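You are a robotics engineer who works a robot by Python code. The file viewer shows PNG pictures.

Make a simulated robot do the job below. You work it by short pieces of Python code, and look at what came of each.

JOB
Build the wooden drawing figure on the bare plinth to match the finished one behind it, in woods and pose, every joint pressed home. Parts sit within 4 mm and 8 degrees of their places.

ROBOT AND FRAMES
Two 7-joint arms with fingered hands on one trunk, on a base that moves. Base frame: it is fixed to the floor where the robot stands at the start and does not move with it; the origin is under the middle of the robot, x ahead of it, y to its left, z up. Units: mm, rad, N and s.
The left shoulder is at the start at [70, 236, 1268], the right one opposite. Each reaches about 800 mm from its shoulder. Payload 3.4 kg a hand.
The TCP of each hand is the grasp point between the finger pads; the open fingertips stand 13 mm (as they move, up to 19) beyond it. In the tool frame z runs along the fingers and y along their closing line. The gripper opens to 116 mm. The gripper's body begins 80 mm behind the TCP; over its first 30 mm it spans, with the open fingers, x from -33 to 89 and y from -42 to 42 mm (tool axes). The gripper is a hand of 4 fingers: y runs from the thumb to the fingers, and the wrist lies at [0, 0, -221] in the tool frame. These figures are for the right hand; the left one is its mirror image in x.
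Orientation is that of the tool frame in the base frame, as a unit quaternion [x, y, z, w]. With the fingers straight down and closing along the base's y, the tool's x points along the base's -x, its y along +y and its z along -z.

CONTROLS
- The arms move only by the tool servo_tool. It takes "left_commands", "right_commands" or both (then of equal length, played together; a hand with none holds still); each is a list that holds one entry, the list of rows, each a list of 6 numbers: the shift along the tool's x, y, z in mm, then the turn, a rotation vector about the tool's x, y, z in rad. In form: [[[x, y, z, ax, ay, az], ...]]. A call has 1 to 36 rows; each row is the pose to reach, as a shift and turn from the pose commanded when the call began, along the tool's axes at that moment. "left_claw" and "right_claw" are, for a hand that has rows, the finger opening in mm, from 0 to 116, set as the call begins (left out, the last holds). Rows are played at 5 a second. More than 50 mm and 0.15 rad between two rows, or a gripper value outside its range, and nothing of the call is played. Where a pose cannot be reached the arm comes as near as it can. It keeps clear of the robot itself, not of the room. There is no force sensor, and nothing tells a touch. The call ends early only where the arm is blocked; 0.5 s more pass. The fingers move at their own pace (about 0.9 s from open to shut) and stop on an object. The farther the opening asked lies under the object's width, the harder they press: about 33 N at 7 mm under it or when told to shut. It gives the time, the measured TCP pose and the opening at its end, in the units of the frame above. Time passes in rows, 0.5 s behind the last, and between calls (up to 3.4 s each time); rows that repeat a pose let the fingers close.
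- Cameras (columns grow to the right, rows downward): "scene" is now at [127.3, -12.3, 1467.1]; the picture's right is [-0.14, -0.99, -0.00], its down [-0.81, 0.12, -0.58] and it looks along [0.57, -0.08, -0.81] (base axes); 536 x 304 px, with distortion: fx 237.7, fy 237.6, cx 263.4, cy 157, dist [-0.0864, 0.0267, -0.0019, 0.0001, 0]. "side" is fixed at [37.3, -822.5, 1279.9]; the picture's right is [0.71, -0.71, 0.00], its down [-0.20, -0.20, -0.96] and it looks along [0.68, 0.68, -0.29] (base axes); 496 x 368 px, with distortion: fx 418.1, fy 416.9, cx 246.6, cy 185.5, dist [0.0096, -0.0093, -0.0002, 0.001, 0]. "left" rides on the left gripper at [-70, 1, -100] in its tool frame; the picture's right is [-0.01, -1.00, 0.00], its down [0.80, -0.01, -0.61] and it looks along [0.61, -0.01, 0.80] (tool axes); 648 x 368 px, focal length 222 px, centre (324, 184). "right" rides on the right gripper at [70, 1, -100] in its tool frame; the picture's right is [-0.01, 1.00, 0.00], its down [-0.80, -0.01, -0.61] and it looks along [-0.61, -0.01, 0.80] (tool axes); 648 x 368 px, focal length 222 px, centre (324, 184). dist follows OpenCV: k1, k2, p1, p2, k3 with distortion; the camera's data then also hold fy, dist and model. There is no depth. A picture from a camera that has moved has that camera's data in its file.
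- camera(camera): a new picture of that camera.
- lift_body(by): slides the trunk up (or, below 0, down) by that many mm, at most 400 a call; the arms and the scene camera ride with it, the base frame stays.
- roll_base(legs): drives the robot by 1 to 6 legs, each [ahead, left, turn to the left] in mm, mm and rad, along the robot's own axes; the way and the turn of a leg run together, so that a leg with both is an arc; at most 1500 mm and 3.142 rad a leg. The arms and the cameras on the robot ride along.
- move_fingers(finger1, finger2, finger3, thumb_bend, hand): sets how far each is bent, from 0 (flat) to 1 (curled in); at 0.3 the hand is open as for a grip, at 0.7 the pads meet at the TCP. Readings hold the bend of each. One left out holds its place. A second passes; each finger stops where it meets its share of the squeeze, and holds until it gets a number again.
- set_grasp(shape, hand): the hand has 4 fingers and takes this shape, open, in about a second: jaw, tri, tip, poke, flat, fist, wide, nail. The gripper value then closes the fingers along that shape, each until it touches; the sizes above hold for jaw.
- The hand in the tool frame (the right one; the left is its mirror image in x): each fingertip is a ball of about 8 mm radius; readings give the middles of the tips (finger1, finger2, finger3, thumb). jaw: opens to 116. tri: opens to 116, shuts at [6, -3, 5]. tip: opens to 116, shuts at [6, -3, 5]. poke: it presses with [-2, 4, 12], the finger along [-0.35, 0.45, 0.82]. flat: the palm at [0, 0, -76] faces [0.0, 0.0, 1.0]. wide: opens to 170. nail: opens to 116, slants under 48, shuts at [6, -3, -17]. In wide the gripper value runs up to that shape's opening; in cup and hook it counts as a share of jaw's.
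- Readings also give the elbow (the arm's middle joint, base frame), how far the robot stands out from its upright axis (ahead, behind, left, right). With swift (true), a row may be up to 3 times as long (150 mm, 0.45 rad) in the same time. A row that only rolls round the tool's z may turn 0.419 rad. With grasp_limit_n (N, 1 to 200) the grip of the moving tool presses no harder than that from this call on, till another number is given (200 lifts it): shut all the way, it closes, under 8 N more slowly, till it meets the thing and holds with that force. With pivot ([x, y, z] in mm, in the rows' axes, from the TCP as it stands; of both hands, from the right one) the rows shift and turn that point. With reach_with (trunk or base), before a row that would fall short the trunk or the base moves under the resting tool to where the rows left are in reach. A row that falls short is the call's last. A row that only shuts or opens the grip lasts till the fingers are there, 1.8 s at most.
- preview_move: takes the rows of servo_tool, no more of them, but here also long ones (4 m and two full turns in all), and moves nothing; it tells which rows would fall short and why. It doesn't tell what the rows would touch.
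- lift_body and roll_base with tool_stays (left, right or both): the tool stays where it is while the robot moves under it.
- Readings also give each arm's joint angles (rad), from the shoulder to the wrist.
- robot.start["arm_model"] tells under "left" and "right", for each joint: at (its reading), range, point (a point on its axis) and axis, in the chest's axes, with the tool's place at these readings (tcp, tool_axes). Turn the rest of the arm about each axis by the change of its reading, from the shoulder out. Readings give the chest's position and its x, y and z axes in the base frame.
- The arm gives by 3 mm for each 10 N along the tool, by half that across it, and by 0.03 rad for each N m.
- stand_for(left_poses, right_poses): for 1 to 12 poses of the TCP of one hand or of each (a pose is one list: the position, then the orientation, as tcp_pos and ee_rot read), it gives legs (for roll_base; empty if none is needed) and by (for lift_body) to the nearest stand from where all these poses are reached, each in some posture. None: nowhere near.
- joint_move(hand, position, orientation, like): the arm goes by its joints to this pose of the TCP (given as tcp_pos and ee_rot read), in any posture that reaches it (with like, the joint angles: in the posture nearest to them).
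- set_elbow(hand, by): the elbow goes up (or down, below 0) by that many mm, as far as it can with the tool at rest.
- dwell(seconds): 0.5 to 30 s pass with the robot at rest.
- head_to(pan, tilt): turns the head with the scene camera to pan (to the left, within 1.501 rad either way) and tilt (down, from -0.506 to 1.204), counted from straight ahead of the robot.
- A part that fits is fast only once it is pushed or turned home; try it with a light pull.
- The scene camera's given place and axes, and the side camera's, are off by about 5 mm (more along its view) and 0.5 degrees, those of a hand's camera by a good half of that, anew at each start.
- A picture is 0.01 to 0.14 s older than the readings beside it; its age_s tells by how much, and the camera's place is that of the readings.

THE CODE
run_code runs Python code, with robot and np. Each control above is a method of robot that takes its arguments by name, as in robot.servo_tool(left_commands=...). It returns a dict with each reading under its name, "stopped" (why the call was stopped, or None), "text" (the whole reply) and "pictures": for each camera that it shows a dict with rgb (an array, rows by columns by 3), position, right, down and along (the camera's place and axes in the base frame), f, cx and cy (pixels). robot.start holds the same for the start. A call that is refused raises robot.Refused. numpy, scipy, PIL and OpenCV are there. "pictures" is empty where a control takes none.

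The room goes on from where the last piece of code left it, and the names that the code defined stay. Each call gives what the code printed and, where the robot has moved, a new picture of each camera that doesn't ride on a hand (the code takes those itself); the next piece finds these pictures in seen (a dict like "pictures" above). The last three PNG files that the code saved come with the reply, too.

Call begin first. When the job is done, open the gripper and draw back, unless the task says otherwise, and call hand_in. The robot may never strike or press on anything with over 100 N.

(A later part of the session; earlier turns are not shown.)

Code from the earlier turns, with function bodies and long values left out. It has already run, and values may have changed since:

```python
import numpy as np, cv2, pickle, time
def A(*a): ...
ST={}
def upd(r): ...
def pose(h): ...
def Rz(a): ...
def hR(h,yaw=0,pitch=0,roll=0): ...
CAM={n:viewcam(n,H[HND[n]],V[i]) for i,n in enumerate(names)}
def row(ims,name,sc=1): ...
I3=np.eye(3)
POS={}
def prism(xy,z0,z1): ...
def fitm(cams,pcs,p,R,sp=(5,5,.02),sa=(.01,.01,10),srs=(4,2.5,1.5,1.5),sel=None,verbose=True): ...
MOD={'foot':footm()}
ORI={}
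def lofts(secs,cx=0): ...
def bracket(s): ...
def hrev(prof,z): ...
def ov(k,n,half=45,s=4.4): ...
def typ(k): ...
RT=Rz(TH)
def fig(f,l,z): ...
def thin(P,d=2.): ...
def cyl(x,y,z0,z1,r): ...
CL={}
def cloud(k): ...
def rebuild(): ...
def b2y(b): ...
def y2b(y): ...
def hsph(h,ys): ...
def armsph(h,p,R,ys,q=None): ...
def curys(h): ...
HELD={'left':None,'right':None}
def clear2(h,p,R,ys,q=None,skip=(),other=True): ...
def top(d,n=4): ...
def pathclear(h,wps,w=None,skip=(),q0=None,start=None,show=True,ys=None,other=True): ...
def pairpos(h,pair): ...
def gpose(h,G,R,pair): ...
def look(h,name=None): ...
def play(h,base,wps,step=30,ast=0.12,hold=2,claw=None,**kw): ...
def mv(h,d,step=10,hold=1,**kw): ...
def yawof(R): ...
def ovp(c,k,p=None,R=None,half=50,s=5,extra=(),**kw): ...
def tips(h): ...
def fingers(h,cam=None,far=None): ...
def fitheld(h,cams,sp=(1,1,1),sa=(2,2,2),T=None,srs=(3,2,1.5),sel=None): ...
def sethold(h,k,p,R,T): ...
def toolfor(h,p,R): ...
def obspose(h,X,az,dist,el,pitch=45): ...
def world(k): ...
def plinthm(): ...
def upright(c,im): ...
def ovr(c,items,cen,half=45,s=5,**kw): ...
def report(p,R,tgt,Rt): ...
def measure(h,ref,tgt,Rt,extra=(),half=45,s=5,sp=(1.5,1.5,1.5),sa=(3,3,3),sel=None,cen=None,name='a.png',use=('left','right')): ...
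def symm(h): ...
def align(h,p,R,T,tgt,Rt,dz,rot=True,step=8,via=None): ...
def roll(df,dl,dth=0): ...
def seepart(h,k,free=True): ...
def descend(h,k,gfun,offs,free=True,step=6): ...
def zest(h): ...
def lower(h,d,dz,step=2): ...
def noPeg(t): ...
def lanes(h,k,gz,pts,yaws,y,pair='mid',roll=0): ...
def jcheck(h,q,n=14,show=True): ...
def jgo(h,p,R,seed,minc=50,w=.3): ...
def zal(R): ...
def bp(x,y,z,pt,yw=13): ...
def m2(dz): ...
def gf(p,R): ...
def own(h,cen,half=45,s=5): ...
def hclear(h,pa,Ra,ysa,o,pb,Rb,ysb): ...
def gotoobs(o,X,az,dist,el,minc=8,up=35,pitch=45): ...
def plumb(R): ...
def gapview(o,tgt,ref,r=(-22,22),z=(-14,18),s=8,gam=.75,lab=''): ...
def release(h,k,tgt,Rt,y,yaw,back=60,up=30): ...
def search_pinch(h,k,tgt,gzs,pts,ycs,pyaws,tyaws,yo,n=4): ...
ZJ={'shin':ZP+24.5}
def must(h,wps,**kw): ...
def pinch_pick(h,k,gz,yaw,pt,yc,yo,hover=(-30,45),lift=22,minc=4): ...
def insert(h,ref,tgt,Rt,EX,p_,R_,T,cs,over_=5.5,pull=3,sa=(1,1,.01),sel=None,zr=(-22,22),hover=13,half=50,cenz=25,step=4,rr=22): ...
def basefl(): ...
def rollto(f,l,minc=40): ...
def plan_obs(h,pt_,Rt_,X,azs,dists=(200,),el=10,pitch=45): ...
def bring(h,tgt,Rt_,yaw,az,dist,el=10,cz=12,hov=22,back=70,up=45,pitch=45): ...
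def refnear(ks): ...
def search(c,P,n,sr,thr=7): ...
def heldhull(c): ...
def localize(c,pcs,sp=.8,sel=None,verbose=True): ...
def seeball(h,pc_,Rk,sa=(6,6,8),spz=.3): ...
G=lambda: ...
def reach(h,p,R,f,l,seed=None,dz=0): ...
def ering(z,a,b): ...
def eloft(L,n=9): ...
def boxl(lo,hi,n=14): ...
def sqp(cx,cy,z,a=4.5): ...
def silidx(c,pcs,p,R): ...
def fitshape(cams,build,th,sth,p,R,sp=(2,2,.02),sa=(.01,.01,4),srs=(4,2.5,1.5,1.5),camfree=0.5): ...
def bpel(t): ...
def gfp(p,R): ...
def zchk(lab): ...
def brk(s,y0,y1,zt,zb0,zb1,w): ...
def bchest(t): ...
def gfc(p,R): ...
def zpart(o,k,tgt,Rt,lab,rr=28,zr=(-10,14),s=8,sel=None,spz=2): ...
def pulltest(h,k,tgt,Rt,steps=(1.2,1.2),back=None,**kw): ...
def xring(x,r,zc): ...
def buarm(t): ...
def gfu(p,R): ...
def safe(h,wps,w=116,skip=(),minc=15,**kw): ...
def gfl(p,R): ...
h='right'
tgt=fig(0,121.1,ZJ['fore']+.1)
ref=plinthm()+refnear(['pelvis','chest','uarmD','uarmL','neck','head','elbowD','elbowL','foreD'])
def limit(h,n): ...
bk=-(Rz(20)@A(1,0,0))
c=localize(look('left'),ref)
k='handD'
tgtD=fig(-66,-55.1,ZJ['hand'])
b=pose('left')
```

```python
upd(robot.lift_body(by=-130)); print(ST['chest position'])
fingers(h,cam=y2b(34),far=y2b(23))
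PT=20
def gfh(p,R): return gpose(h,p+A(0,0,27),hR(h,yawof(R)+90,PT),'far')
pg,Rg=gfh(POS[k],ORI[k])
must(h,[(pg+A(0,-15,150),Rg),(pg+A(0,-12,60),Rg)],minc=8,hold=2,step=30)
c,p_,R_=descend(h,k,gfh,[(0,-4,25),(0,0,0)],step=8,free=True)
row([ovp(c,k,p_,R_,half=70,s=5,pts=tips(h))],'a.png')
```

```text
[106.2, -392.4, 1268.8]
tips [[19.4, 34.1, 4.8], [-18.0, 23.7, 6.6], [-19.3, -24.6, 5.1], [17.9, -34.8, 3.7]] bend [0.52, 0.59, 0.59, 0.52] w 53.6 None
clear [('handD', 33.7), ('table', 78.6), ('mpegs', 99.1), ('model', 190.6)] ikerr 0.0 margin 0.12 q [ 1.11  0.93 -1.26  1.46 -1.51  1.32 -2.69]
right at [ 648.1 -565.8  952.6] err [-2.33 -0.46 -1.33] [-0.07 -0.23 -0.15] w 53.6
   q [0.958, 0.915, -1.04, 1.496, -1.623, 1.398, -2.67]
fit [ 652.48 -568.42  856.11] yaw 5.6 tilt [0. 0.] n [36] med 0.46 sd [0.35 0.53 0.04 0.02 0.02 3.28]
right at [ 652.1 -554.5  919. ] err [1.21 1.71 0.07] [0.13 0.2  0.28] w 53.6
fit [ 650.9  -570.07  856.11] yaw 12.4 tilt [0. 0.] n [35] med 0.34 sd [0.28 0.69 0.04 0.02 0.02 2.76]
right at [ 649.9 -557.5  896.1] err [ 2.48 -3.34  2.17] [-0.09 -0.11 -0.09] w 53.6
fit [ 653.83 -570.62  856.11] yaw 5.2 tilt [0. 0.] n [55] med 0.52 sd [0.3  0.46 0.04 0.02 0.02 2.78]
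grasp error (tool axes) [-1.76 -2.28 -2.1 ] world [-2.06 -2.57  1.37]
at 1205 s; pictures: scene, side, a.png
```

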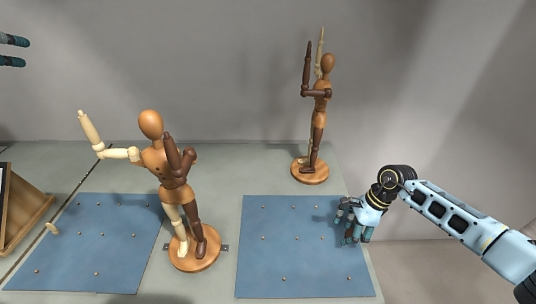

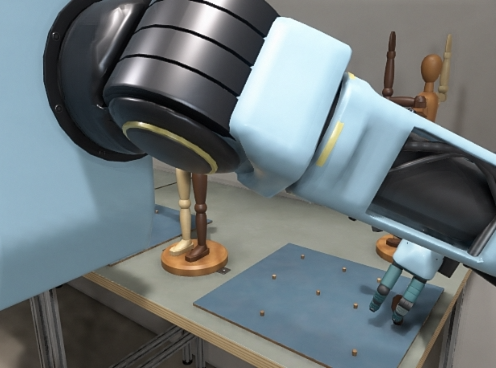

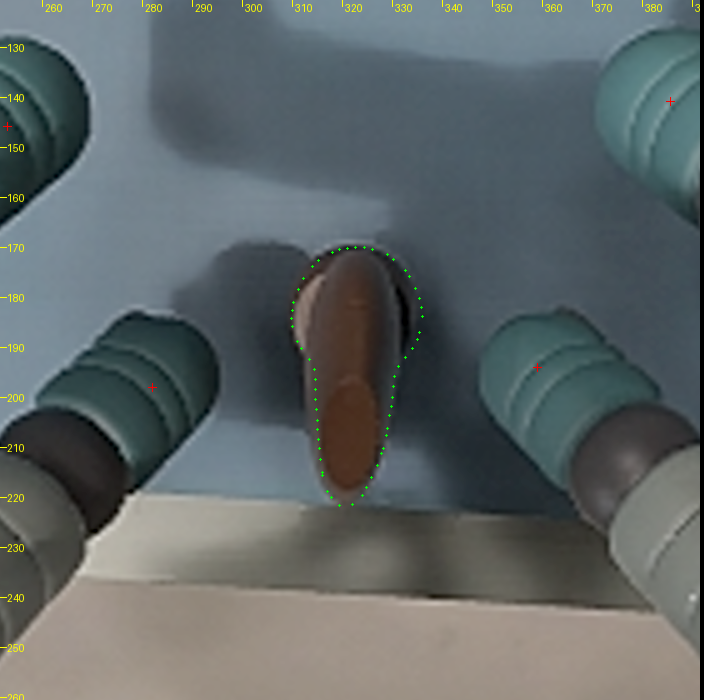

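```python
def bhand(t):
    out=eloft([(0,t[0],t[0]),(4,t[1],t[1]),(9,t[2],t[2]),(t[3],t[4],t[4])],7)
    zs=[t[3]-1,21,29,41,t[5]]
    return out+eloft([(z,a,b) for z,a,b in zip(zs,t[6:11],t[11:16])],10)
th=[7.5,8.9,9.2,14,7.5,51.5, 5.5,5.8,5.5,4.5,3, 7.5,11.5,13.5,12,6.5]; sth=[1.5,1,1,1.5,1.5,1.5]+[1]*5+[2]*5
cH=c
pHL,RHL,thd,dc=fitshape([CAM[n_] for n_ in('cL0','cL1','cL2','cL3','cL4','cL5','cL6')],bhand,th,sth,POS['handL'],ORI['handL'])
cams=[cH]+[CAM[n_] for n_ in('cR0','cR1','cR3','cR6','dR3','pR3')]
pHD,RHD,thd,dc=fitshape(cams,bhand,thd,[s*.7 for s in sth],POS['handD'],ORI['handD'],camfree=.8)
row([ovr(cc,[(bhand(thd),pHD+d,RHD)],pHD+A(0,0,25),half=34,s=5) for cc,d in list(zip(cams,dc))[:4]],'a.png')
row([ovr(CAM[n_],[(bhand(thd),pHL,RHL)],pHL+A(0,0,25),half=34,s=5) for n_ in('cL1','cL3','cL5','cL6')],'b.png')
```

```text
fit [533.38 312.15 856.11] yaw 4.7 n [51, 55, 56, 41, 44, 54, 51] med 0.20
[ 6.42  7.87  7.8  13.97  7.72 51.59  5.57  6.25  5.29  3.8   3.64  7.58 11.18 13.63 12.86  6.38]
[[-0.15  0.11  0.05]
 [ 0.28 -0.08  0.1 ]
 [ 0.16 -0.06 -0.01]
 [-0.34  0.16  0.08]
 [ 0.04 -0.23 -0.19]
 [-0.06 -0.21 -0.1 ]
 [ 0.07  0.26  0.17]]
fit [ 652.58 -569.61  856.11] yaw 7.6 n [49, 55, 60, 42, 51, 61, 42] med 0.14
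[ 7.13  8.5   8.34 13.87  7.83 50.43  5.61  6.07  5.69  4.59  3.61  7.48 11.69 13.05 12.39  6.89]
[[ 0.59 -0.91  0.76]
 [ 0.03 -0.01  0.32]
 [ 0.03  0.26  0.13]
 [-0.34  0.01 -0.14]
 [-0.15 -0.14 -0.26]
 [ 0.17  0.66  0.35]
 [-0.3   0.11 -0.19]]
at 1205 s; pictures: a.png, b.png
```

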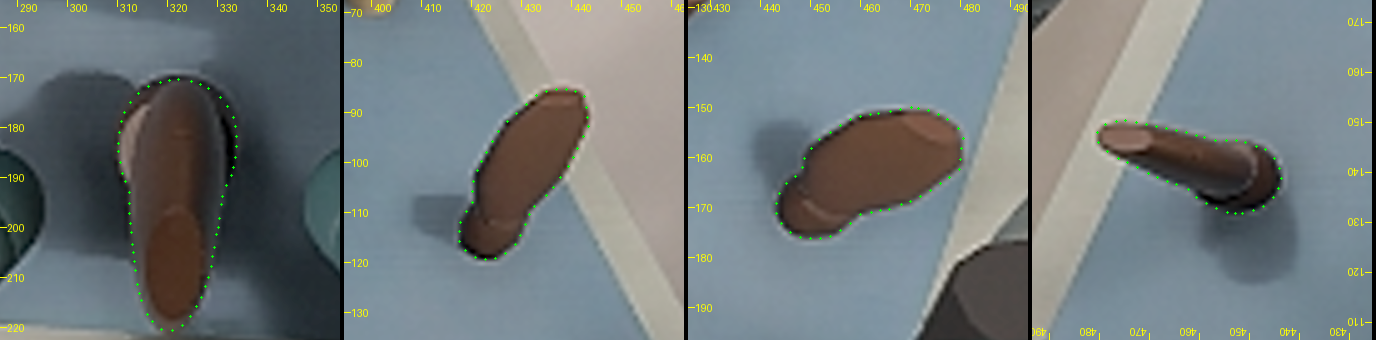

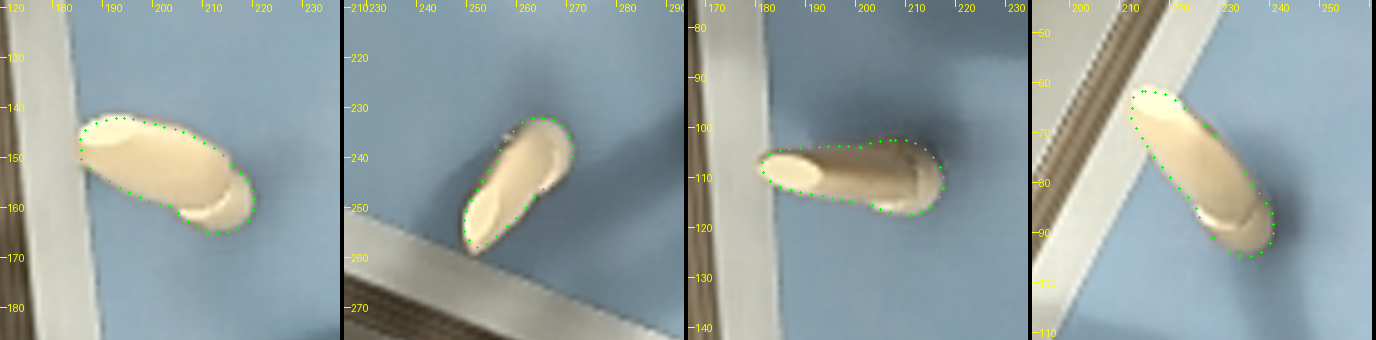

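```python
import inspect
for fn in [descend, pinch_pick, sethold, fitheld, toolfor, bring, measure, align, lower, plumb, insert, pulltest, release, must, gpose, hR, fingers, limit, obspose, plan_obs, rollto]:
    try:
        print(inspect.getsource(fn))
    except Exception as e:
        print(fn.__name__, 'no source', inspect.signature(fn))
print(h,k,pHD,pHL,thd)
print(pose('right'),pose('left'))
```

```text
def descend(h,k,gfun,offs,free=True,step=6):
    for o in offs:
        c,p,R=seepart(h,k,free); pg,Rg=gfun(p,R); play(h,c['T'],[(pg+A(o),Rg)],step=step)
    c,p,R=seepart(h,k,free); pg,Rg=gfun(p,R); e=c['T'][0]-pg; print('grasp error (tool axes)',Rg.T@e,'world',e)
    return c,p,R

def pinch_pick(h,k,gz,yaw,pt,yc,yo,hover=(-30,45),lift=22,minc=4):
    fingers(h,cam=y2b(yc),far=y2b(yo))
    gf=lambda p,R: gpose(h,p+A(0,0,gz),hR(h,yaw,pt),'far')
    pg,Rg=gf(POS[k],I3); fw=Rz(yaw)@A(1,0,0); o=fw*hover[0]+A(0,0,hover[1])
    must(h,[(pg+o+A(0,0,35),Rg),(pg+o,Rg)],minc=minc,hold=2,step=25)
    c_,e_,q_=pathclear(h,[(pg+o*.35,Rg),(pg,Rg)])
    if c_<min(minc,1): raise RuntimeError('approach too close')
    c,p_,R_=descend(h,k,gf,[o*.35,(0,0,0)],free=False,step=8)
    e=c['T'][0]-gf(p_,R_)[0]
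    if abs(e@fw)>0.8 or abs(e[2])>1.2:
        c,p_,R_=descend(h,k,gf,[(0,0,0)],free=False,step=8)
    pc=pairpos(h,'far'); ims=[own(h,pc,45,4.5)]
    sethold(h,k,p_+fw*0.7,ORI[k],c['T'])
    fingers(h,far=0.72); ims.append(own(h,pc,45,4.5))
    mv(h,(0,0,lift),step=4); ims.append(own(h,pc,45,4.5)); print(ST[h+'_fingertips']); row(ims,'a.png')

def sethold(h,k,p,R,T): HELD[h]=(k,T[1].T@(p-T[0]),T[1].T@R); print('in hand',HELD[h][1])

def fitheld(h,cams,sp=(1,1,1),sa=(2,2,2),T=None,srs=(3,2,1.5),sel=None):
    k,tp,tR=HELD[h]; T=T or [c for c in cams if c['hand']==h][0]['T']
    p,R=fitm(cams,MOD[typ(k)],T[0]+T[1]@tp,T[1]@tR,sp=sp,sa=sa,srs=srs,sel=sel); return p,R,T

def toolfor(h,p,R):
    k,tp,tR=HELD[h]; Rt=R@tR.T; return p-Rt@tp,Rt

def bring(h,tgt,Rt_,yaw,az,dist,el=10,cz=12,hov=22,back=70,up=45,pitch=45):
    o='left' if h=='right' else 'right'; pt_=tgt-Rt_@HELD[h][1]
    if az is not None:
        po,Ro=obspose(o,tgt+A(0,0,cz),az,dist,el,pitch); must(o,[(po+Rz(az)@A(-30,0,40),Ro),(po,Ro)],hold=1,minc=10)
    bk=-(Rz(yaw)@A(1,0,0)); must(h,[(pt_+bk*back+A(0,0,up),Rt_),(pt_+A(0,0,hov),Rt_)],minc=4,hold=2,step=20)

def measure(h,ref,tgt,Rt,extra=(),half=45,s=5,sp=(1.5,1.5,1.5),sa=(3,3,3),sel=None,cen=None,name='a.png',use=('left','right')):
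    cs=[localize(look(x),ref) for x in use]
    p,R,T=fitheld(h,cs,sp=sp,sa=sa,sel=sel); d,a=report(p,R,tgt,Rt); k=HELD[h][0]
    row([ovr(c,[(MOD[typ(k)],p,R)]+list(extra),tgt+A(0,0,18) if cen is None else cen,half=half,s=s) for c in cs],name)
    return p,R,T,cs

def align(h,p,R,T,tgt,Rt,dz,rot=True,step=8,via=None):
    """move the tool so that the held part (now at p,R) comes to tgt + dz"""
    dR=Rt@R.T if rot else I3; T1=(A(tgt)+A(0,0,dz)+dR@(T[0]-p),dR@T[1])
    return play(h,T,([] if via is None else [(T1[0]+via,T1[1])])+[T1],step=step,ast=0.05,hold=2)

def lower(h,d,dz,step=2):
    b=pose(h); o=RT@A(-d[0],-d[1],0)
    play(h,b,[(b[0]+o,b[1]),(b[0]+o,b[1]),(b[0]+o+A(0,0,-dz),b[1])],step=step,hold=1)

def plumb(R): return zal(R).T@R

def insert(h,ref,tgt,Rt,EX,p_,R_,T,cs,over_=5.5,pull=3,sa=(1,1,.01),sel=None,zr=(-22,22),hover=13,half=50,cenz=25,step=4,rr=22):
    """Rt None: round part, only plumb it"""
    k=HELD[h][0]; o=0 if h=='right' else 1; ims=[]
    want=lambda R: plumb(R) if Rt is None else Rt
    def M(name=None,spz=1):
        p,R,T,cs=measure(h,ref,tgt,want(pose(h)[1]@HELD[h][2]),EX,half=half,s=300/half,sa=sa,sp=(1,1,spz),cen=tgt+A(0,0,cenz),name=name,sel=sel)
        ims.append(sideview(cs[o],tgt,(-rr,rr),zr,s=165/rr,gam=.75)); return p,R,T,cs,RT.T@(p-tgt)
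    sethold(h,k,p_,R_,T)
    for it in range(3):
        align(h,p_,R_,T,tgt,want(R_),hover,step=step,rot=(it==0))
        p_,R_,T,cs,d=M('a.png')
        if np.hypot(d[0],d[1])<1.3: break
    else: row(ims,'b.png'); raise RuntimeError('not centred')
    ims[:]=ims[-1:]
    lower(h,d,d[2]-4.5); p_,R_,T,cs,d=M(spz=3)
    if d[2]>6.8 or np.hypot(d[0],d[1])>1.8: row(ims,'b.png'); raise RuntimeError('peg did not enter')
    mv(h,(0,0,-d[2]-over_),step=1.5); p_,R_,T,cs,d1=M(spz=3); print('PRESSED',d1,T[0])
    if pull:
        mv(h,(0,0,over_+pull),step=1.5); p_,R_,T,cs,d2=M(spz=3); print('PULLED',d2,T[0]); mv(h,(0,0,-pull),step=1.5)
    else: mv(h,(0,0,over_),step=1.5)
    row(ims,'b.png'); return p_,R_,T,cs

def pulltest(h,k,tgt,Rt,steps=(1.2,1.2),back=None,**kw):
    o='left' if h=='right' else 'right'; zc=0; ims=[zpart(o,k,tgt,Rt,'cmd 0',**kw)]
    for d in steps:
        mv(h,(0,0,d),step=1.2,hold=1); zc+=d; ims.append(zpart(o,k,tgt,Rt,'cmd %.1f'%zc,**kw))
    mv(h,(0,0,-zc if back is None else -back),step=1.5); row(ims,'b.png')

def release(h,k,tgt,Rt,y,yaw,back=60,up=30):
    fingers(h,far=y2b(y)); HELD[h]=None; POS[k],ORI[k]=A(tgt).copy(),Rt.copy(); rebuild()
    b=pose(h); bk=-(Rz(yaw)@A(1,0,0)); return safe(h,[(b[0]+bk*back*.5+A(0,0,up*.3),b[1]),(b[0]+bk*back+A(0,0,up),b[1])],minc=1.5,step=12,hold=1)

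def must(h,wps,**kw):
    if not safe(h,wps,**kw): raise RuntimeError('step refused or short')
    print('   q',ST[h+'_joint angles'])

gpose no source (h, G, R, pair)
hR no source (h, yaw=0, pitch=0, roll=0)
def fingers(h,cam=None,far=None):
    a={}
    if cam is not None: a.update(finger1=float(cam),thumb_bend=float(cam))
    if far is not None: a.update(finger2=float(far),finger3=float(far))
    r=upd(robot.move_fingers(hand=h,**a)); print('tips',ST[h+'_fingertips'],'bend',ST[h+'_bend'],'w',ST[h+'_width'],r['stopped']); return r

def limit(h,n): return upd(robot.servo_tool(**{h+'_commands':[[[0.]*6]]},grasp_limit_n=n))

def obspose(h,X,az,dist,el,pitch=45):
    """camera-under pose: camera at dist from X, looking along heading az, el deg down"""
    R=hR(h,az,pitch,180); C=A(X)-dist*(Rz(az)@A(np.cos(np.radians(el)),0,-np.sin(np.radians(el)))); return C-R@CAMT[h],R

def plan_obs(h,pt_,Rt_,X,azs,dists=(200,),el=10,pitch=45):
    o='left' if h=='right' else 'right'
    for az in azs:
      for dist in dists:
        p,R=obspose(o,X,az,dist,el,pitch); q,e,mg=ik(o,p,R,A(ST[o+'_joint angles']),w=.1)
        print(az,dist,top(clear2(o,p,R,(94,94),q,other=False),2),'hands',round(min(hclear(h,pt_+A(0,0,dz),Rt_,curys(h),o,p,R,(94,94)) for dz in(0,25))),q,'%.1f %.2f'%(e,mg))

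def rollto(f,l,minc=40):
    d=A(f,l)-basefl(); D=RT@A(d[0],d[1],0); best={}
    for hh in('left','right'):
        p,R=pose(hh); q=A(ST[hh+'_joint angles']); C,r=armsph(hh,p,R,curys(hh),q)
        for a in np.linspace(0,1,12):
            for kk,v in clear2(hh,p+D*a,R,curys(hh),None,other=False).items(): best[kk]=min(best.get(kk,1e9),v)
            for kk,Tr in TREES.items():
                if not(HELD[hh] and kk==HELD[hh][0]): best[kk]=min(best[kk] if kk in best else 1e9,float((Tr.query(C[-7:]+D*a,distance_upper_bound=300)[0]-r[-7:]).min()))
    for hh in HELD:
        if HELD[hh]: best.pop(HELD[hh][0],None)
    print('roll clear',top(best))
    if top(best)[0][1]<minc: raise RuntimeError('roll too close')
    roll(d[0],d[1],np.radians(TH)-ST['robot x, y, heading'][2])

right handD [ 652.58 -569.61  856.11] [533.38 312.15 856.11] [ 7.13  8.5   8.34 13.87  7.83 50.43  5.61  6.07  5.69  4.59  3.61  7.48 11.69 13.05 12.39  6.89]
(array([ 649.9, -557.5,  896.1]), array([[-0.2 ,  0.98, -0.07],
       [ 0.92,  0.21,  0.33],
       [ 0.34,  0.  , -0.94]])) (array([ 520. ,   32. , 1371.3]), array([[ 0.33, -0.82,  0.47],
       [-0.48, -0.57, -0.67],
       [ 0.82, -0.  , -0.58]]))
at 1205 s; pictures: none, as the robot has not moved
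```

```python
MOD['hand']=bhand(thd); CL.pop('hand',None)
POS['handD'],ORI['handD']=A(pHD).copy(),Rz(7.6)
POS['handL'],ORI['handL']=A(pHL).copy(),Rz(7.6)
rebuild()
h='right';k='handD'
gfh=lambda p,R: gpose(h,p+A(0,0,27),hR(h,97.6,20),'far')
print(gfh(POS[k],I3), pose(h))
print(ST['right_fingertips'], ZJ['hand'])
```

```text
(array([ 650.42, -553.47,  893.93]), array([[-0.12,  0.99, -0.05],
       [ 0.93,  0.13,  0.34],
       [ 0.34,  0.  , -0.94]])) (array([ 649.9, -557.5,  896.1]), array([[-0.2 ,  0.98, -0.07],
       [ 0.92,  0.21,  0.33],
       [ 0.34,  0.  , -0.94]]))
[[19.4, 34.1, 4.8], [-18.0, 23.7, 6.6], [-19.3, -24.6, 5.1], [17.9, -34.8, 3.7]] 1286.8999999999999
at 1205 s; pictures: none, as the robot has not moved
```

```python
c,p_,R_=descend(h,k,gfh,[(0,0,0)],free=False,step=4)
print(p_)
pc=pairpos(h,'far'); row([own(h,pc,45,4.5), ovr(c,[(MOD['hand'],p_,R_)],p_+A(0,0,25),half=60,s=4)],'a.png')
```

```text
fit [ 653.25 -570.96  856.11] yaw 7.6 tilt [-0. -0.] n [50] med 0.20 sd [0.15 0.3  0.04 0.02 0.02 0.02]
right at [ 649.3 -554.7  893.2] err [-1.8   0.13 -0.73] [0.24 0.12 0.24] w 53.6
fit [ 652.13 -569.11  856.11] yaw 7.6 tilt [-0.  0.] n [45] med 0.40 sd [0.21 0.54 0.04 0.02 0.02 0.02]
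grasp error (tool axes) [-1.47 -1.04  0.67] world [-0.88 -1.27 -1.13]
[ 652.13 -569.11  856.11]
at 1205 s; pictures: scene, side, a.png
```

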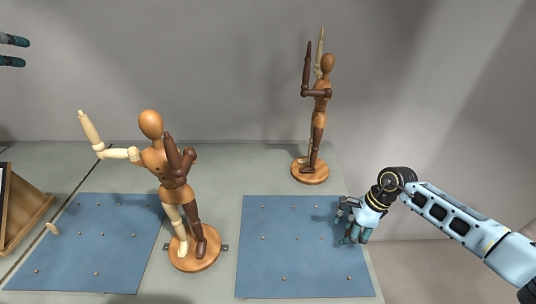

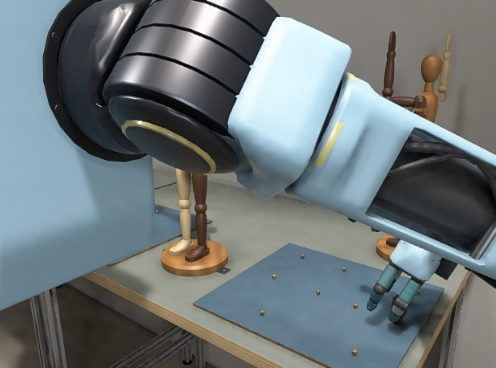

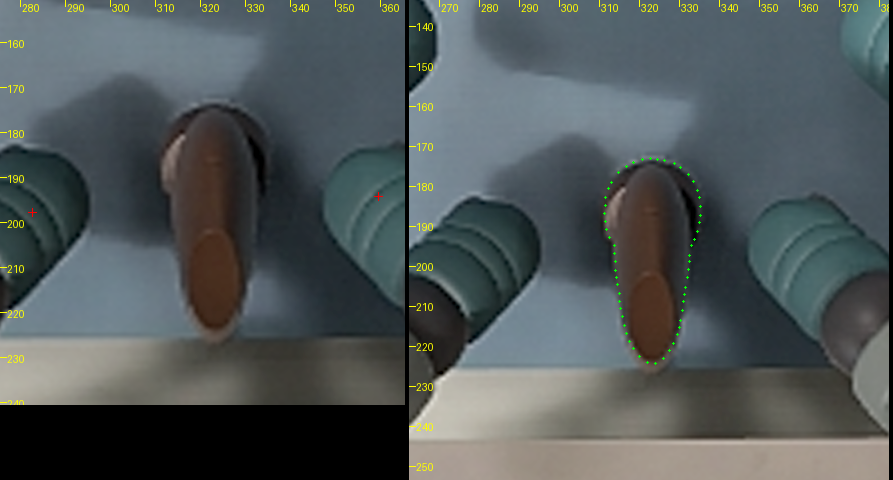

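```python
c,p_,R_=descend(h,k,gfh,[(0.3,0.5,0.4)],free=False,step=4)
pc=pairpos(h,'far'); ims=[own(h,pc,45,4.5)]
sethold(h,k,p_,ORI[k],c['T'])
fingers(h,far=0.72); ims.append(own(h,pc,45,4.5))
mv(h,(0,0,26),step=4); ims.append(own(h,pc,45,4.5)); print(ST[h+'_fingertips']); row(ims,'a.png')
```

```text
fit [ 652.06 -568.95  856.11] yaw 7.6 tilt [-0.  0.] n [44] med 0.37 sd [0.2  0.4  0.04 0.02 0.02 0.02]
right at [ 648.7 -551.2  895. ] err [-1.51  1.11  0.67] [-0.26  0.04 -0.43] w 53.6
fit [ 651.06 -569.55  856.11] yaw 7.6 tilt [-0. -0.] n [43] med 0.23 sd [0.16 0.35 0.04 0.02 0.02 0.02]
grasp error (tool axes) [ 1.75  0.16 -0.22] world [-0.05  1.58  0.8 ]
in hand [-29.86   0.02  30.31]
tips [[19.4, 34.1, 4.8], [-19.3, 10.6, 5.0], [-19.3, -11.3, 5.6], [17.9, -34.8, 3.7]] bend [0.52, 0.68, 0.68, 0.52] w 53.6 None
right at [ 652.8 -550.8  921.5] err [3.9 0.2 0.1] [0. 0. 0.] w 53.6
[[19.4, 34.1, 4.8], [-19.3, 10.6, 5.0], [-19.3, -11.3, 5.6], [17.9, -34.8, 3.7]]
at 1209 s; pictures: scene, side, a.png
```

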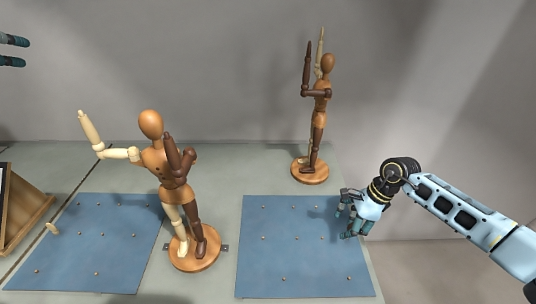

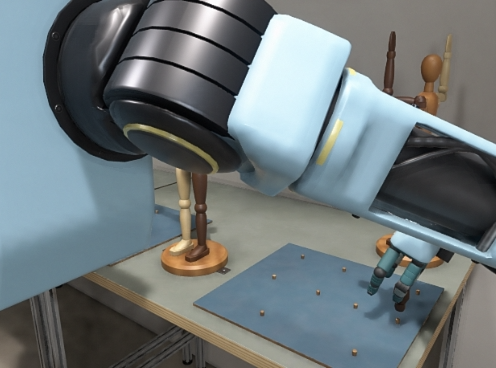

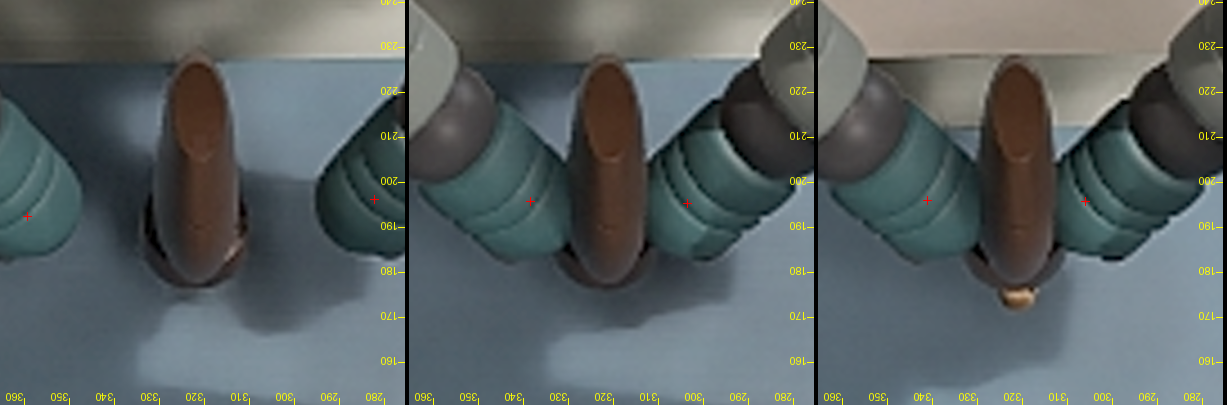

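```python
mv(h,(0,0,60),step=15)
tgtD=fig(-66,-55.1,ZJ['hand']); print(tgtD, POS['foreD'], RT.T@(POS['foreD']-fig(0,0,0)), RT.T@(POS['foreL']-fig(0,0,0)))
Rt_=Rz(7.6)@HELD[h][2].T; pt_=tgtD-Rt_@HELD[h][1]; print(pt_,Rt_)
print(basefl(), ST['chest_position'] if 'chest_position' in ST else [k_ for k_ in ST])
```

```text
right at [ 650.9 -552.5  981.6] err [-1.9 -1.7  0.1] [0. 0. 0.] w 53.6
[ 504.97 -195.82 1286.9 ] [ 504.97 -195.82 1228.7 ] [ -66.   -55.1 1228.7] [  -0.   121.1 1228.7]
[ 502.77 -178.11 1325.52] [[-0.12  0.99 -0.04]
 [ 0.93  0.13  0.34]
 [ 0.34 -0.   -0.94]]
[-492.32 -194.74] ['stopped', 'time_s', 'left_tcp_pos', 'left_ee_rot', 'left_width', 'left_shape', 'left_bend', 'left_fingertips', 'left_joint angles', 'left_elbow', 'right_tcp_pos', 'right_ee_rot', 'right_width', 'right_shape', 'right_bend', 'right_fingertips', 'right_joint angles', 'right_elbow', 'trunk travel left (down, up)', 'robot x, y, heading', 'stands out', 'chest position', 'chest axes', 'head pan, tilt', 'arm_model', "left joints allow a turn about the tool's z of", 'taken', "right joints allow a turn about the tool's z of", 'left hand out of reach, approached as far as the arm can', 'right hand out of reach, approached as far as the arm can']
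at 1210 s; pictures: scene, side
```

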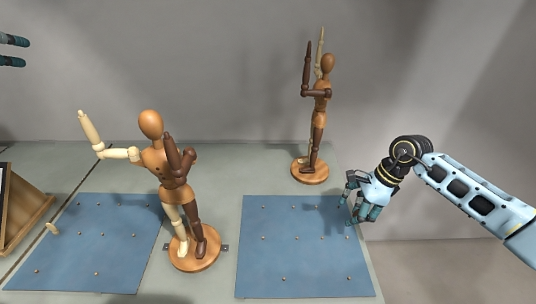

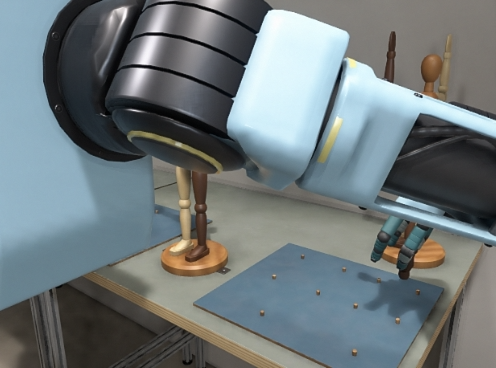

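```python
print(ST['chest position'],ST['trunk travel left (down, up)'],ST['right_joint angles'],ST['left_joint angles'])
for (f,l) in [(-590,-10),(-560,-10),(-560,-60),(-600,-80)]:
  for dz in (100,150):
    out=[]
    for hz in (0,45):
        q,e,mg=reach('right',pt_+A(0,0,hz),Rt_,f,l,dz=dz); out.append('%s %.1f %.2f'%(np.round(q,2),e,mg))
    print(f,l,dz,out)
    for az in (-15,-25,0):
        po,Ro=obspose('left',tgtD+A(0,0,12),az,200,3,48)
        q,e,mg=reach('left',po,Ro,f,l,dz=dz); print('     obs',az,np.round(q,2),'%.1f %.2f'%(e,mg))
```

```text
[107.4, -391.6, 1269.8] [-777.0, 163.0] [1.012, 0.894, -1.03, 1.513, -1.614, 1.459, -2.625] [1.356, 1.19, -0.422, 1.365, 2.058, -1.815, -2.211]
-590 -10 100 ['[ 1.8   0.4  -1.38  1.28 -1.24  1.61 -2.17] 0.0 0.40', '[ 1.95  0.35 -1.49  1.16 -1.09  1.63 -2.22] 0.0 0.37']
     obs -15 [ 1.49  0.49 -1.24  2.25  0.88 -1.6  -0.34] 0.0 0.27
     obs -25 [ 1.22  0.54 -0.99  2.27  0.87 -1.57 -0.68] 0.0 0.25
     obs 0 [ 1.86  0.3  -1.54  2.12  1.04 -1.63  0.11] 0.0 0.38
-590 -10 150 ['[ 1.63  0.42 -1.29  1.37 -1.38  1.59 -2.14] 0.0 0.42', '[ 1.78  0.4  -1.37  1.29 -1.25  1.61 -2.17] 0.0 0.40']
     obs -15 [ 1.28  0.49 -1.25  2.28  0.68 -1.61 -0.38] 0.0 0.23
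     obs -25 [ 0.97  0.51 -0.96  2.3   0.67 -1.56 -0.77] 0.0 0.21
     obs 0 [ 1.72  0.29 -1.6   2.15  0.87 -1.64  0.15] 0.0 0.36
-560 -10 100 ['[ 1.78  0.47 -1.35  1.45 -1.24  1.6  -2.07] 0.0 0.41', '[ 1.94  0.43 -1.44  1.34 -1.1   1.62 -2.11] 0.0 0.38']
     obs -15 [ 1.59  0.5  -1.31  2.33  0.94 -1.61 -0.21] 0.0 0.18
     obs -25 [ 1.3   0.57 -1.06  2.36  0.91 -1.58 -0.56] 0.0 0.15
     obs 0 [ 1.96  0.27 -1.57  2.2   1.12 -1.62  0.22] 0.0 0.32
-560 -10 150 ['[ 1.61  0.49 -1.27  1.54 -1.38  1.58 -2.05] 0.0 0.42', '[ 1.77  0.47 -1.34  1.46 -1.25  1.6  -2.06] 0.0 0.41']
     obs -15 [ 1.39  0.5  -1.35  2.37  0.73 -1.62 -0.23] 0.0 0.15
     obs -25 [ 1.05  0.56 -1.05  2.4   0.69 -1.58 -0.64] 0.0 0.11
     obs 0 [ 1.83  0.26 -1.65  2.23  0.95 -1.64  0.28] 0.0 0.29
-560 -60 100 ['[ 1.77  0.31 -1.33  1.35 -1.28  1.6  -2.02] 0.0 0.41', '[ 1.93  0.27 -1.41  1.24 -1.14  1.62 -2.06] 0.0 0.39']
     obs -15 [ 1.47  0.69 -1.18  2.45  0.96 -1.61 -0.33] 0.0 0.06
     obs -25 [ 1.14  0.74 -0.87  2.46  0.97 -1.57 -0.69] 0.0 0.06
     obs 0 [ 1.92  0.48 -1.54  2.35  1.1  -1.63  0.16] 0.0 0.17
-560 -60 150 ['[ 1.6   0.33 -1.26  1.44 -1.43  1.58 -1.99] 0.0 0.43', '[ 1.76  0.31 -1.32  1.36 -1.3   1.59 -2.01] 0.0 0.41']
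     obs -15 [ 1.23  0.69 -1.19  2.49  0.72 -1.61 -0.37] 0.0 0.02
     obs -25 [ 0.86  0.7  -0.82  2.49  0.75 -1.56 -0.79] 0.0 0.02
     obs 0 [ 1.78  0.46 -1.63  2.38  0.91 -1.65  0.21] 0.0 0.13
-600 -80 100 ['[ 1.79  0.14 -1.36  1.04 -1.29  1.6  -2.16] 0.0 0.40', '[ 1.94  0.09 -1.46  0.9  -1.14  1.64 -2.22] 0.0 0.37']
     obs -15 [ 1.29  0.72 -1.02  2.36  0.9  -1.59 -0.54] 0.0 0.15
     obs -25 [ 1.02  0.72 -0.74  2.34  0.96 -1.55 -0.88] 0.0 0.17
     obs 0 [ 1.75  0.57 -1.45  2.29  0.99 -1.63 -0.03] 0.0 0.23
-600 -80 150 ['[ 1.63  0.17 -1.27  1.15 -1.45  1.58 -2.13] 0.0 0.42', '[ 1.78  0.15 -1.35  1.06 -1.31  1.6  -2.16] 0.0 0.40']
     obs -15 [ 1.02  0.7  -0.98  2.4   0.69 -1.58 -0.61] 0.0 0.12
     obs -25 [ 0.85  0.76 -0.77  2.38  0.82 -1.45 -0.91] 0.0 0.14
     obs 0 [ 1.57  0.58 -1.49  2.32  0.79 -1.64 -0.02] 0.0 0.19
at 1210 s; pictures: none, as the robot has not moved
```

```python
b=pose(h)
must(h,[(b[0]+A(-20,0,80),b[1]),(b[0]+A(-40,0,200),b[1])],minc=20,hold=1,step=25)
upd(robot.lift_body(by=130)); print(ST['chest position'],pose('right')[0],pose('left')[0])
rollto(-590,-10)
print(basefl(),pose('right')[0],pose('left')[0])
pc=pairpos(h,'far'); row([own(h,pc,45,4.5)],'a.png')
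```

```text
clear [('mpegs', 111.5), ('table', 119.7), ('model', 190.6), ('otherarm', 503.0)] ikerr 0.0 margin 0.27 q [ 1.51  1.   -1.13  1.66 -1.29  1.74 -2.4 ]
right at [ 610.8 -549.9 1179.3] err [-0.1  2.6 -2.3] [-0.06 -0.3   0.28] w 53.6
   q [1.325, 0.932, -0.869, 1.674, -1.403, 1.848, -2.368]
[107.1, -391.1, 1403.4] [ 612.5 -551.3 1308. ] [ 520.3   31.2 1499.1]
roll clear [('foreD', 149.3), ('elbowD', 166.7), ('uarmD', 174.2), ('chest', 195.0)]
base -17.0 -220.5 0.129 fig [-586.62  -10.16    0.  ] None chest z 1403.5
[-586.62  -10.16] [ 489.7 -383.1 1307.8] [ 399.7  201.1 1500.5]
at 1217 s; pictures: scene, side, a.png
```

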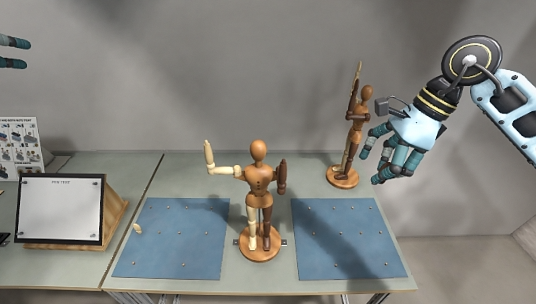

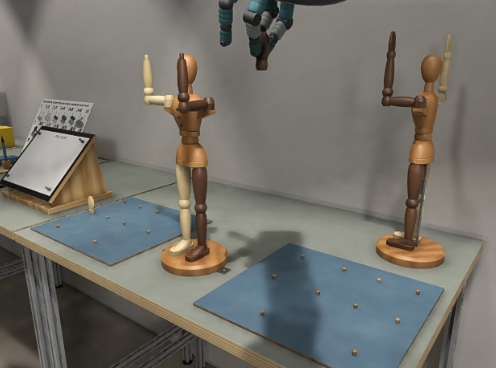

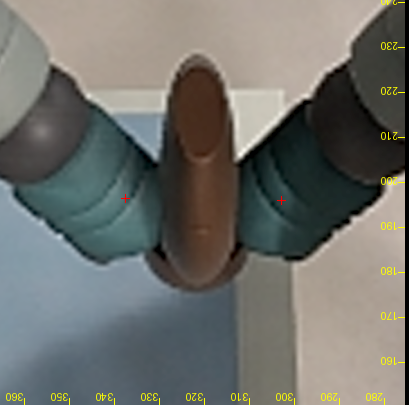

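```python
plan_obs(h,pt_,Rt_,tgtD+A(0,0,12),(-25,-15,-5,5),(180,200,220),el=3,pitch=48)
print(top(clear2(h,pt_,Rt_,curys(h),None,other=False),5))
print(pose('left'))
```

```text
-25 180 [('head', 64.3), ('foreL', 80.5)] hands 20 [ 1.03  0.46 -0.94  2.22  0.69 -1.58 -0.79] 0.0 0.29
-25 200 [('head', 82.6), ('foreL', 86.1)] hands 40 [ 1.03  0.51 -0.95  2.3   0.72 -1.59 -0.75] 0.0 0.21
-25 220 [('foreL', 95.2), ('head', 101.5)] hands 59 [ 1.03  0.56 -0.94  2.38  0.74 -1.61 -0.71] 0.0 0.14
-15 180 [('head', 77.5), ('foreL', 94.4)] hands 19 [ 1.19  0.41 -1.12  2.2   0.64 -1.67 -0.5 ] 0.0 0.31
-15 200 [('head', 96.1), ('foreL', 104.9)] hands 39 [ 1.22  0.44 -1.14  2.28  0.67 -1.69 -0.44] 0.0 0.24
-15 220 [('head', 115.2), ('foreL', 117.6)] hands 59 [ 1.25  0.48 -1.17  2.35  0.7  -1.71 -0.38] 0.0 0.16
-5 180 [('head', 90.5), ('foreD', 97.4)] hands 23 [ 1.38  0.32 -1.29  2.14  0.67 -1.75 -0.22] 0.0 0.26
-5 200 [('foreD', 108.9), ('head', 109.3)] hands 42 [ 1.43  0.34 -1.33  2.2   0.72 -1.77 -0.14] 0.0 0.24
-5 220 [('foreD', 122.3), ('head', 128.3)] hands 61 [ 1.49  0.35 -1.37  2.27  0.77 -1.79 -0.06] 0.0 0.22
5 180 [('foreD', 97.5), ('head', 103.2)] hands 29 [ 1.57  0.21 -1.45  2.03  0.78 -1.8   0.05] 0.0 0.21
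5 200 [('foreD', 108.9), ('head', 121.8)] hands 47 [ 1.64  0.21 -1.49  2.09  0.85 -1.81  0.14] 0.0 0.20
5 220 [('foreD', 122.3), ('head', 140.8)] hands 64 [ 1.71  0.2  -1.52  2.14  0.92 -1.81  0.23] 0.0 0.20
[('foreD', 0.3), ('head', 34.8), ('elbowD', 48.3), ('uarmD', 65.0), ('neck', 76.6)]
(array([ 399.7,  201.1, 1500.5]), array([[ 0.33, -0.82,  0.46],
       [-0.48, -0.57, -0.67],
       [ 0.82, -0.  , -0.58]]))
at 1217 s; pictures: none, as the robot has not moved
```

```python
ref=plinthm()+refnear(['pelvis','chest','uarmD','uarmL','neck','head','elbowD','elbowL','foreD','foreL'])
po,Ro=obspose('left',tgtD+A(0,0,12),-15,200,3,48); print(po)
must('left',[(A(380,40,1470),hR('left',-35,50,180))],minc=20,hold=1,step=30)
bring(h,tgtD,Rt_,97.6,-15,200,el=3,cz=12,hov=22,back=70,up=45,pitch=48)
EX=[(MOD['fore'] if 'fore' in MOD else MOD[typ('foreD')],POS['foreD'],ORI['foreD'])]
p_,R_,T,cs=measure(h,ref,tgtD,Rz(7.6),EX,half=50,s=6,sa=(3,3,2),cen=tgtD+A(0,0,25))
```

```text
[ 429.33 -174.52 1294.47]
clear [('foreL', 246.4), ('elbowL', 287.8), ('otherarm', 324.3), ('easel', 449.0)] ikerr 0.0 margin 0.27 q [ 1.33  1.3  -0.51  2.16  1.85 -1.42 -1.37]
left at [ 381.7   41.1 1471.5] err [1.7 1.1 1.5] [-0.03 -0.22  0.22] w 168.6
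   q [1.241, 1.26, -0.407, 2.162, 1.817, -1.457, -1.361]
clear [('otherarm', 94.2), ('head', 96.4), ('foreL', 104.8), ('foreD', 109.3)] ikerr 0.0 margin 0.09 q [ 1.46  0.52 -1.35  2.27  0.8  -1.54 -0.29]
left at [ 427.  -172.2 1295.8] err [-2.33  2.32  1.33] [ 0.1   0.39 -0.08] w 168.6
   q [1.36, 0.513, -1.244, 2.297, 0.768, -1.609, -0.353]
clear [('foreD', 12.8), ('otherarm', 40.5), ('head', 53.6), ('elbowD', 70.2)] ikerr 0.0 margin 0.19 q [ 1.81  0.4  -1.44  1.3  -1.21  1.56 -2.18]
right at [ 502.  -178.1 1347.7] err [-0.77  0.01  0.18] [ 0.01 -0.23  0.17] w 53.6
   q [1.574, 0.351, -1.1, 1.337, -1.492, 1.738, -2.119]
loc left [ 0.76 -0.38 -0.69]
loc right [ 0.93 -0.51 -1.32]
fit [ 503.34 -194.77 1309.07] yaw 7.7 tilt [-0.15  0.22] n [80, 55] med 0.26 sd [0.31 0.26 0.32 0.66 0.61 2.54]
offset f,l,z [-1.47  1.26 22.17] rot about f,l,z [-0.24 -0.12  0.05]
at 1226 s; pictures: scene, side, a.png
```

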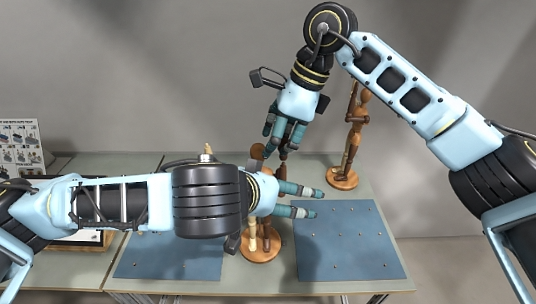

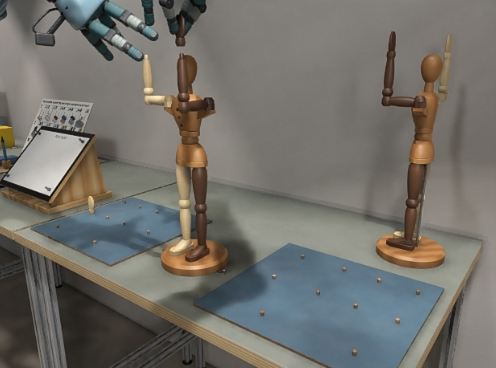

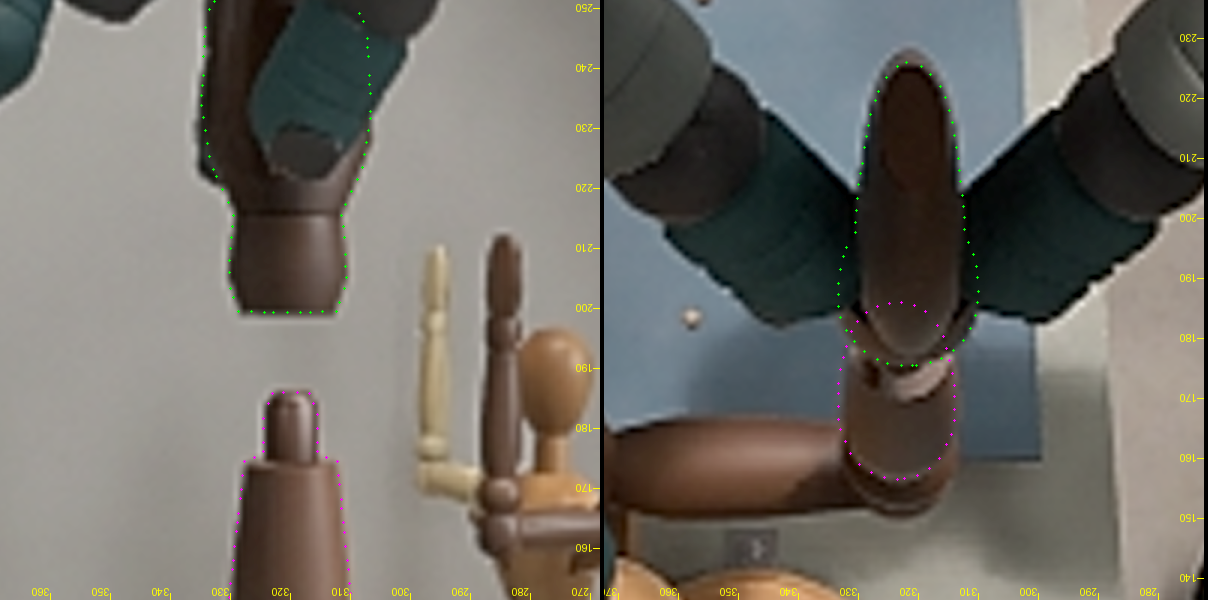

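```python
found=[]
def scan(name,v,d=0):
    if isinstance(v,dict):
        if 'rgb' in v and 'position' in v: found.append((name,v)); return
        if d<3:
            for kk,x in list(v.items())[:200]: scan(name+'[%r]'%kk,x,d+1)
    elif isinstance(v,(list,tuple)) and d<3 and len(v)<500:
        for i,x in enumerate(v): scan(name+'[%d]'%i,x,d+1)
for n_,v_ in list(globals().items()):
    if n_ not in('found','__builtins__'): scan(n_,v_)
ids=set()
X=A(937,-460,1310)
L=[]
for n_,c_ in found:
    if id(c_['rgb']) in ids: continue
    ids.add(id(c_['rgb'])); d_=X-A(c_['position']); L.append((np.linalg.norm(d_),n_,np.round(A(c_['position'])),round(float(d_@A(c_['along'])/np.linalg.norm(d_)),2)))
L.sort(key=lambda x:x[0])
for x in L[:25]: print(x)
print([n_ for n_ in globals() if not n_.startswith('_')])
```

```text
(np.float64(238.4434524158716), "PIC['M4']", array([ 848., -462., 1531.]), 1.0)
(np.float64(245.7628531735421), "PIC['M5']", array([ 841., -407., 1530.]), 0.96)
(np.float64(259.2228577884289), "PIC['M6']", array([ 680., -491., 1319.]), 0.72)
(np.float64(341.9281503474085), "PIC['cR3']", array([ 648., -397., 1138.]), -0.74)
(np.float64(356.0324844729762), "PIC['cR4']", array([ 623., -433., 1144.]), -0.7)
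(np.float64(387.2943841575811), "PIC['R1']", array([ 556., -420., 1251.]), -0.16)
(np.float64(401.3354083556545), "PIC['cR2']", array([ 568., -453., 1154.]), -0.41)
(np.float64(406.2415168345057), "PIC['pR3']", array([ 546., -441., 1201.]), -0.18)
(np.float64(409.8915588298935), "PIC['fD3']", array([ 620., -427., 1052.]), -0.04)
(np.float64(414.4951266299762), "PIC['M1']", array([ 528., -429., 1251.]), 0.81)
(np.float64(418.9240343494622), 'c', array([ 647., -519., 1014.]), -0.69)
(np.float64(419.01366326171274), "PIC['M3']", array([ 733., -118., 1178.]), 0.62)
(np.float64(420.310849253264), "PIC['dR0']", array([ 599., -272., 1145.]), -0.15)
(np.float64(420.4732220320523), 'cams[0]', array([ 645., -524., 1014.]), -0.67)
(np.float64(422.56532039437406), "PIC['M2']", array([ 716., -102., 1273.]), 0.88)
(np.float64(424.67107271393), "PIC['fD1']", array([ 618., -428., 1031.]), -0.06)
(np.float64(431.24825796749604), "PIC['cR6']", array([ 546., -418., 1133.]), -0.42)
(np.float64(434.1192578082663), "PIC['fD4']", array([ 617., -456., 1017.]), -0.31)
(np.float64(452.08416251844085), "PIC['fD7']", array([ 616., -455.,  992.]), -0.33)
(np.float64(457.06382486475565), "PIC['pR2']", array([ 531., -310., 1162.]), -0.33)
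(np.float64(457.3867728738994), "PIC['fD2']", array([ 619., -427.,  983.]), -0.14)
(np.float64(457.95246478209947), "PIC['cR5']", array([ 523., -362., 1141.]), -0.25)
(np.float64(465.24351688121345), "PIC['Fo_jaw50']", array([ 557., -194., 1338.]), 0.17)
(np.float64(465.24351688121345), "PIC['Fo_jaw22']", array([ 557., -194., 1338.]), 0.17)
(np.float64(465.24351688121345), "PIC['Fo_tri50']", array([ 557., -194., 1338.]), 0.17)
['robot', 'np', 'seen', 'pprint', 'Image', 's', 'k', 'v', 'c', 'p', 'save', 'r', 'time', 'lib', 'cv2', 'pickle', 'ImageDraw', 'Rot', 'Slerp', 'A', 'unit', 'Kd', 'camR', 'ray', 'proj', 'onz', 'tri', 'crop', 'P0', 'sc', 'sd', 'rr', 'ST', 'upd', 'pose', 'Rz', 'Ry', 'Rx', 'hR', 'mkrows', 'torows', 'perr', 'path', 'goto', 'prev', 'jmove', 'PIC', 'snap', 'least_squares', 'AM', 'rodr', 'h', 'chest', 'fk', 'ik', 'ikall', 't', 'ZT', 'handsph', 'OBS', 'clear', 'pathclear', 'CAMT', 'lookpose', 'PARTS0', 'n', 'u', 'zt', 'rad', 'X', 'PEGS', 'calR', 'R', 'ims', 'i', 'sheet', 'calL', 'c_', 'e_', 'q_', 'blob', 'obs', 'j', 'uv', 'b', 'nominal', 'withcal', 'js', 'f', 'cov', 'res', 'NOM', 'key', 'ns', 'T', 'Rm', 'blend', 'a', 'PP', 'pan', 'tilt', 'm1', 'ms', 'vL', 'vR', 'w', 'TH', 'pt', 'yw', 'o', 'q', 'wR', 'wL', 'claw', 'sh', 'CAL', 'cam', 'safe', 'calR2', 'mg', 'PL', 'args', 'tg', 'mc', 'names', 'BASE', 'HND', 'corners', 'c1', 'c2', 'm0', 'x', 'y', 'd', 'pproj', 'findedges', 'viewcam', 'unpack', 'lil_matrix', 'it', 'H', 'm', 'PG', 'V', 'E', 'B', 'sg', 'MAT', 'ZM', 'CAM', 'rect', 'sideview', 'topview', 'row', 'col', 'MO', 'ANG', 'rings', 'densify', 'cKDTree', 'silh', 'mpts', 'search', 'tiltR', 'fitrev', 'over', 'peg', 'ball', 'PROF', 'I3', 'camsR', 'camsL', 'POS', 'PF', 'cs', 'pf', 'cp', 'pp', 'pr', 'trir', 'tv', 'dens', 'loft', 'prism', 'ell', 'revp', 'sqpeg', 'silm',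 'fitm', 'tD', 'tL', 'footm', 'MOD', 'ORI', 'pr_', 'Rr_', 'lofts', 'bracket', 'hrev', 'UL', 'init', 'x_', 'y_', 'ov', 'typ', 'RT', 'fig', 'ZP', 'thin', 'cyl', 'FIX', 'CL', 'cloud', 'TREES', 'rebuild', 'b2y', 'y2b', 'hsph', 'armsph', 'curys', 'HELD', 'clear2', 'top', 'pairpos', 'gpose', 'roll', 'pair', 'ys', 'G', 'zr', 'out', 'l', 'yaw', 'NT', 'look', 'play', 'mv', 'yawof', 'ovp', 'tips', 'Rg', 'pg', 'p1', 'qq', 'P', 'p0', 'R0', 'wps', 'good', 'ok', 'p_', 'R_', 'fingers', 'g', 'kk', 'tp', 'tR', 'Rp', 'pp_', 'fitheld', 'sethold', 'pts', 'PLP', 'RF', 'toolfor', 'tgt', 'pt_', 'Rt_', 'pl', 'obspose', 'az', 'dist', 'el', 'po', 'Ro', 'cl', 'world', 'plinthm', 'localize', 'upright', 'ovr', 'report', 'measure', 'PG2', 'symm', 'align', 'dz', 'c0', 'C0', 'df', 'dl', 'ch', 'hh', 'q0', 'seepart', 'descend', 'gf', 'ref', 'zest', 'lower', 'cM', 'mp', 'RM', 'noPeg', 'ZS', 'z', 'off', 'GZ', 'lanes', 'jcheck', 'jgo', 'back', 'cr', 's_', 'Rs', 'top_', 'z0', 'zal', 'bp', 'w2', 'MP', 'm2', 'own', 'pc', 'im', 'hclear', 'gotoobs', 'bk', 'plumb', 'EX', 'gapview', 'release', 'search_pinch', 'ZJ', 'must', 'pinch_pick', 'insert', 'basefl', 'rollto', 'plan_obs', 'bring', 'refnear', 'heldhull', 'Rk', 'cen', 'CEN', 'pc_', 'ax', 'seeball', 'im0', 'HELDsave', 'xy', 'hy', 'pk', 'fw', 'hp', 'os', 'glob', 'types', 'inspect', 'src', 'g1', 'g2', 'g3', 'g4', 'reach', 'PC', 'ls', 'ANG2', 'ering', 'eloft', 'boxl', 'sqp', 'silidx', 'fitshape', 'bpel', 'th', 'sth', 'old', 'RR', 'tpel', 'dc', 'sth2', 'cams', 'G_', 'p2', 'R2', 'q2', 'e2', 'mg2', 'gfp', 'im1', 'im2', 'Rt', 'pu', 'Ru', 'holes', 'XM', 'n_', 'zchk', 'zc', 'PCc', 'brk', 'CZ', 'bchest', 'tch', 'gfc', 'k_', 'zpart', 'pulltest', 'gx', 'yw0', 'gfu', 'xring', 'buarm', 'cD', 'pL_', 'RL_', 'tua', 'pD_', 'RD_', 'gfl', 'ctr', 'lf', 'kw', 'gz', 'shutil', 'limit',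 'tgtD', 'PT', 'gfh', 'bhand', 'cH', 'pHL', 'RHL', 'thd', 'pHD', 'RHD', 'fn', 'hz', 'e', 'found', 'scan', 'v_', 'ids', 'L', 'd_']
at 1226 s; pictures: none, as the robot has not moved
```

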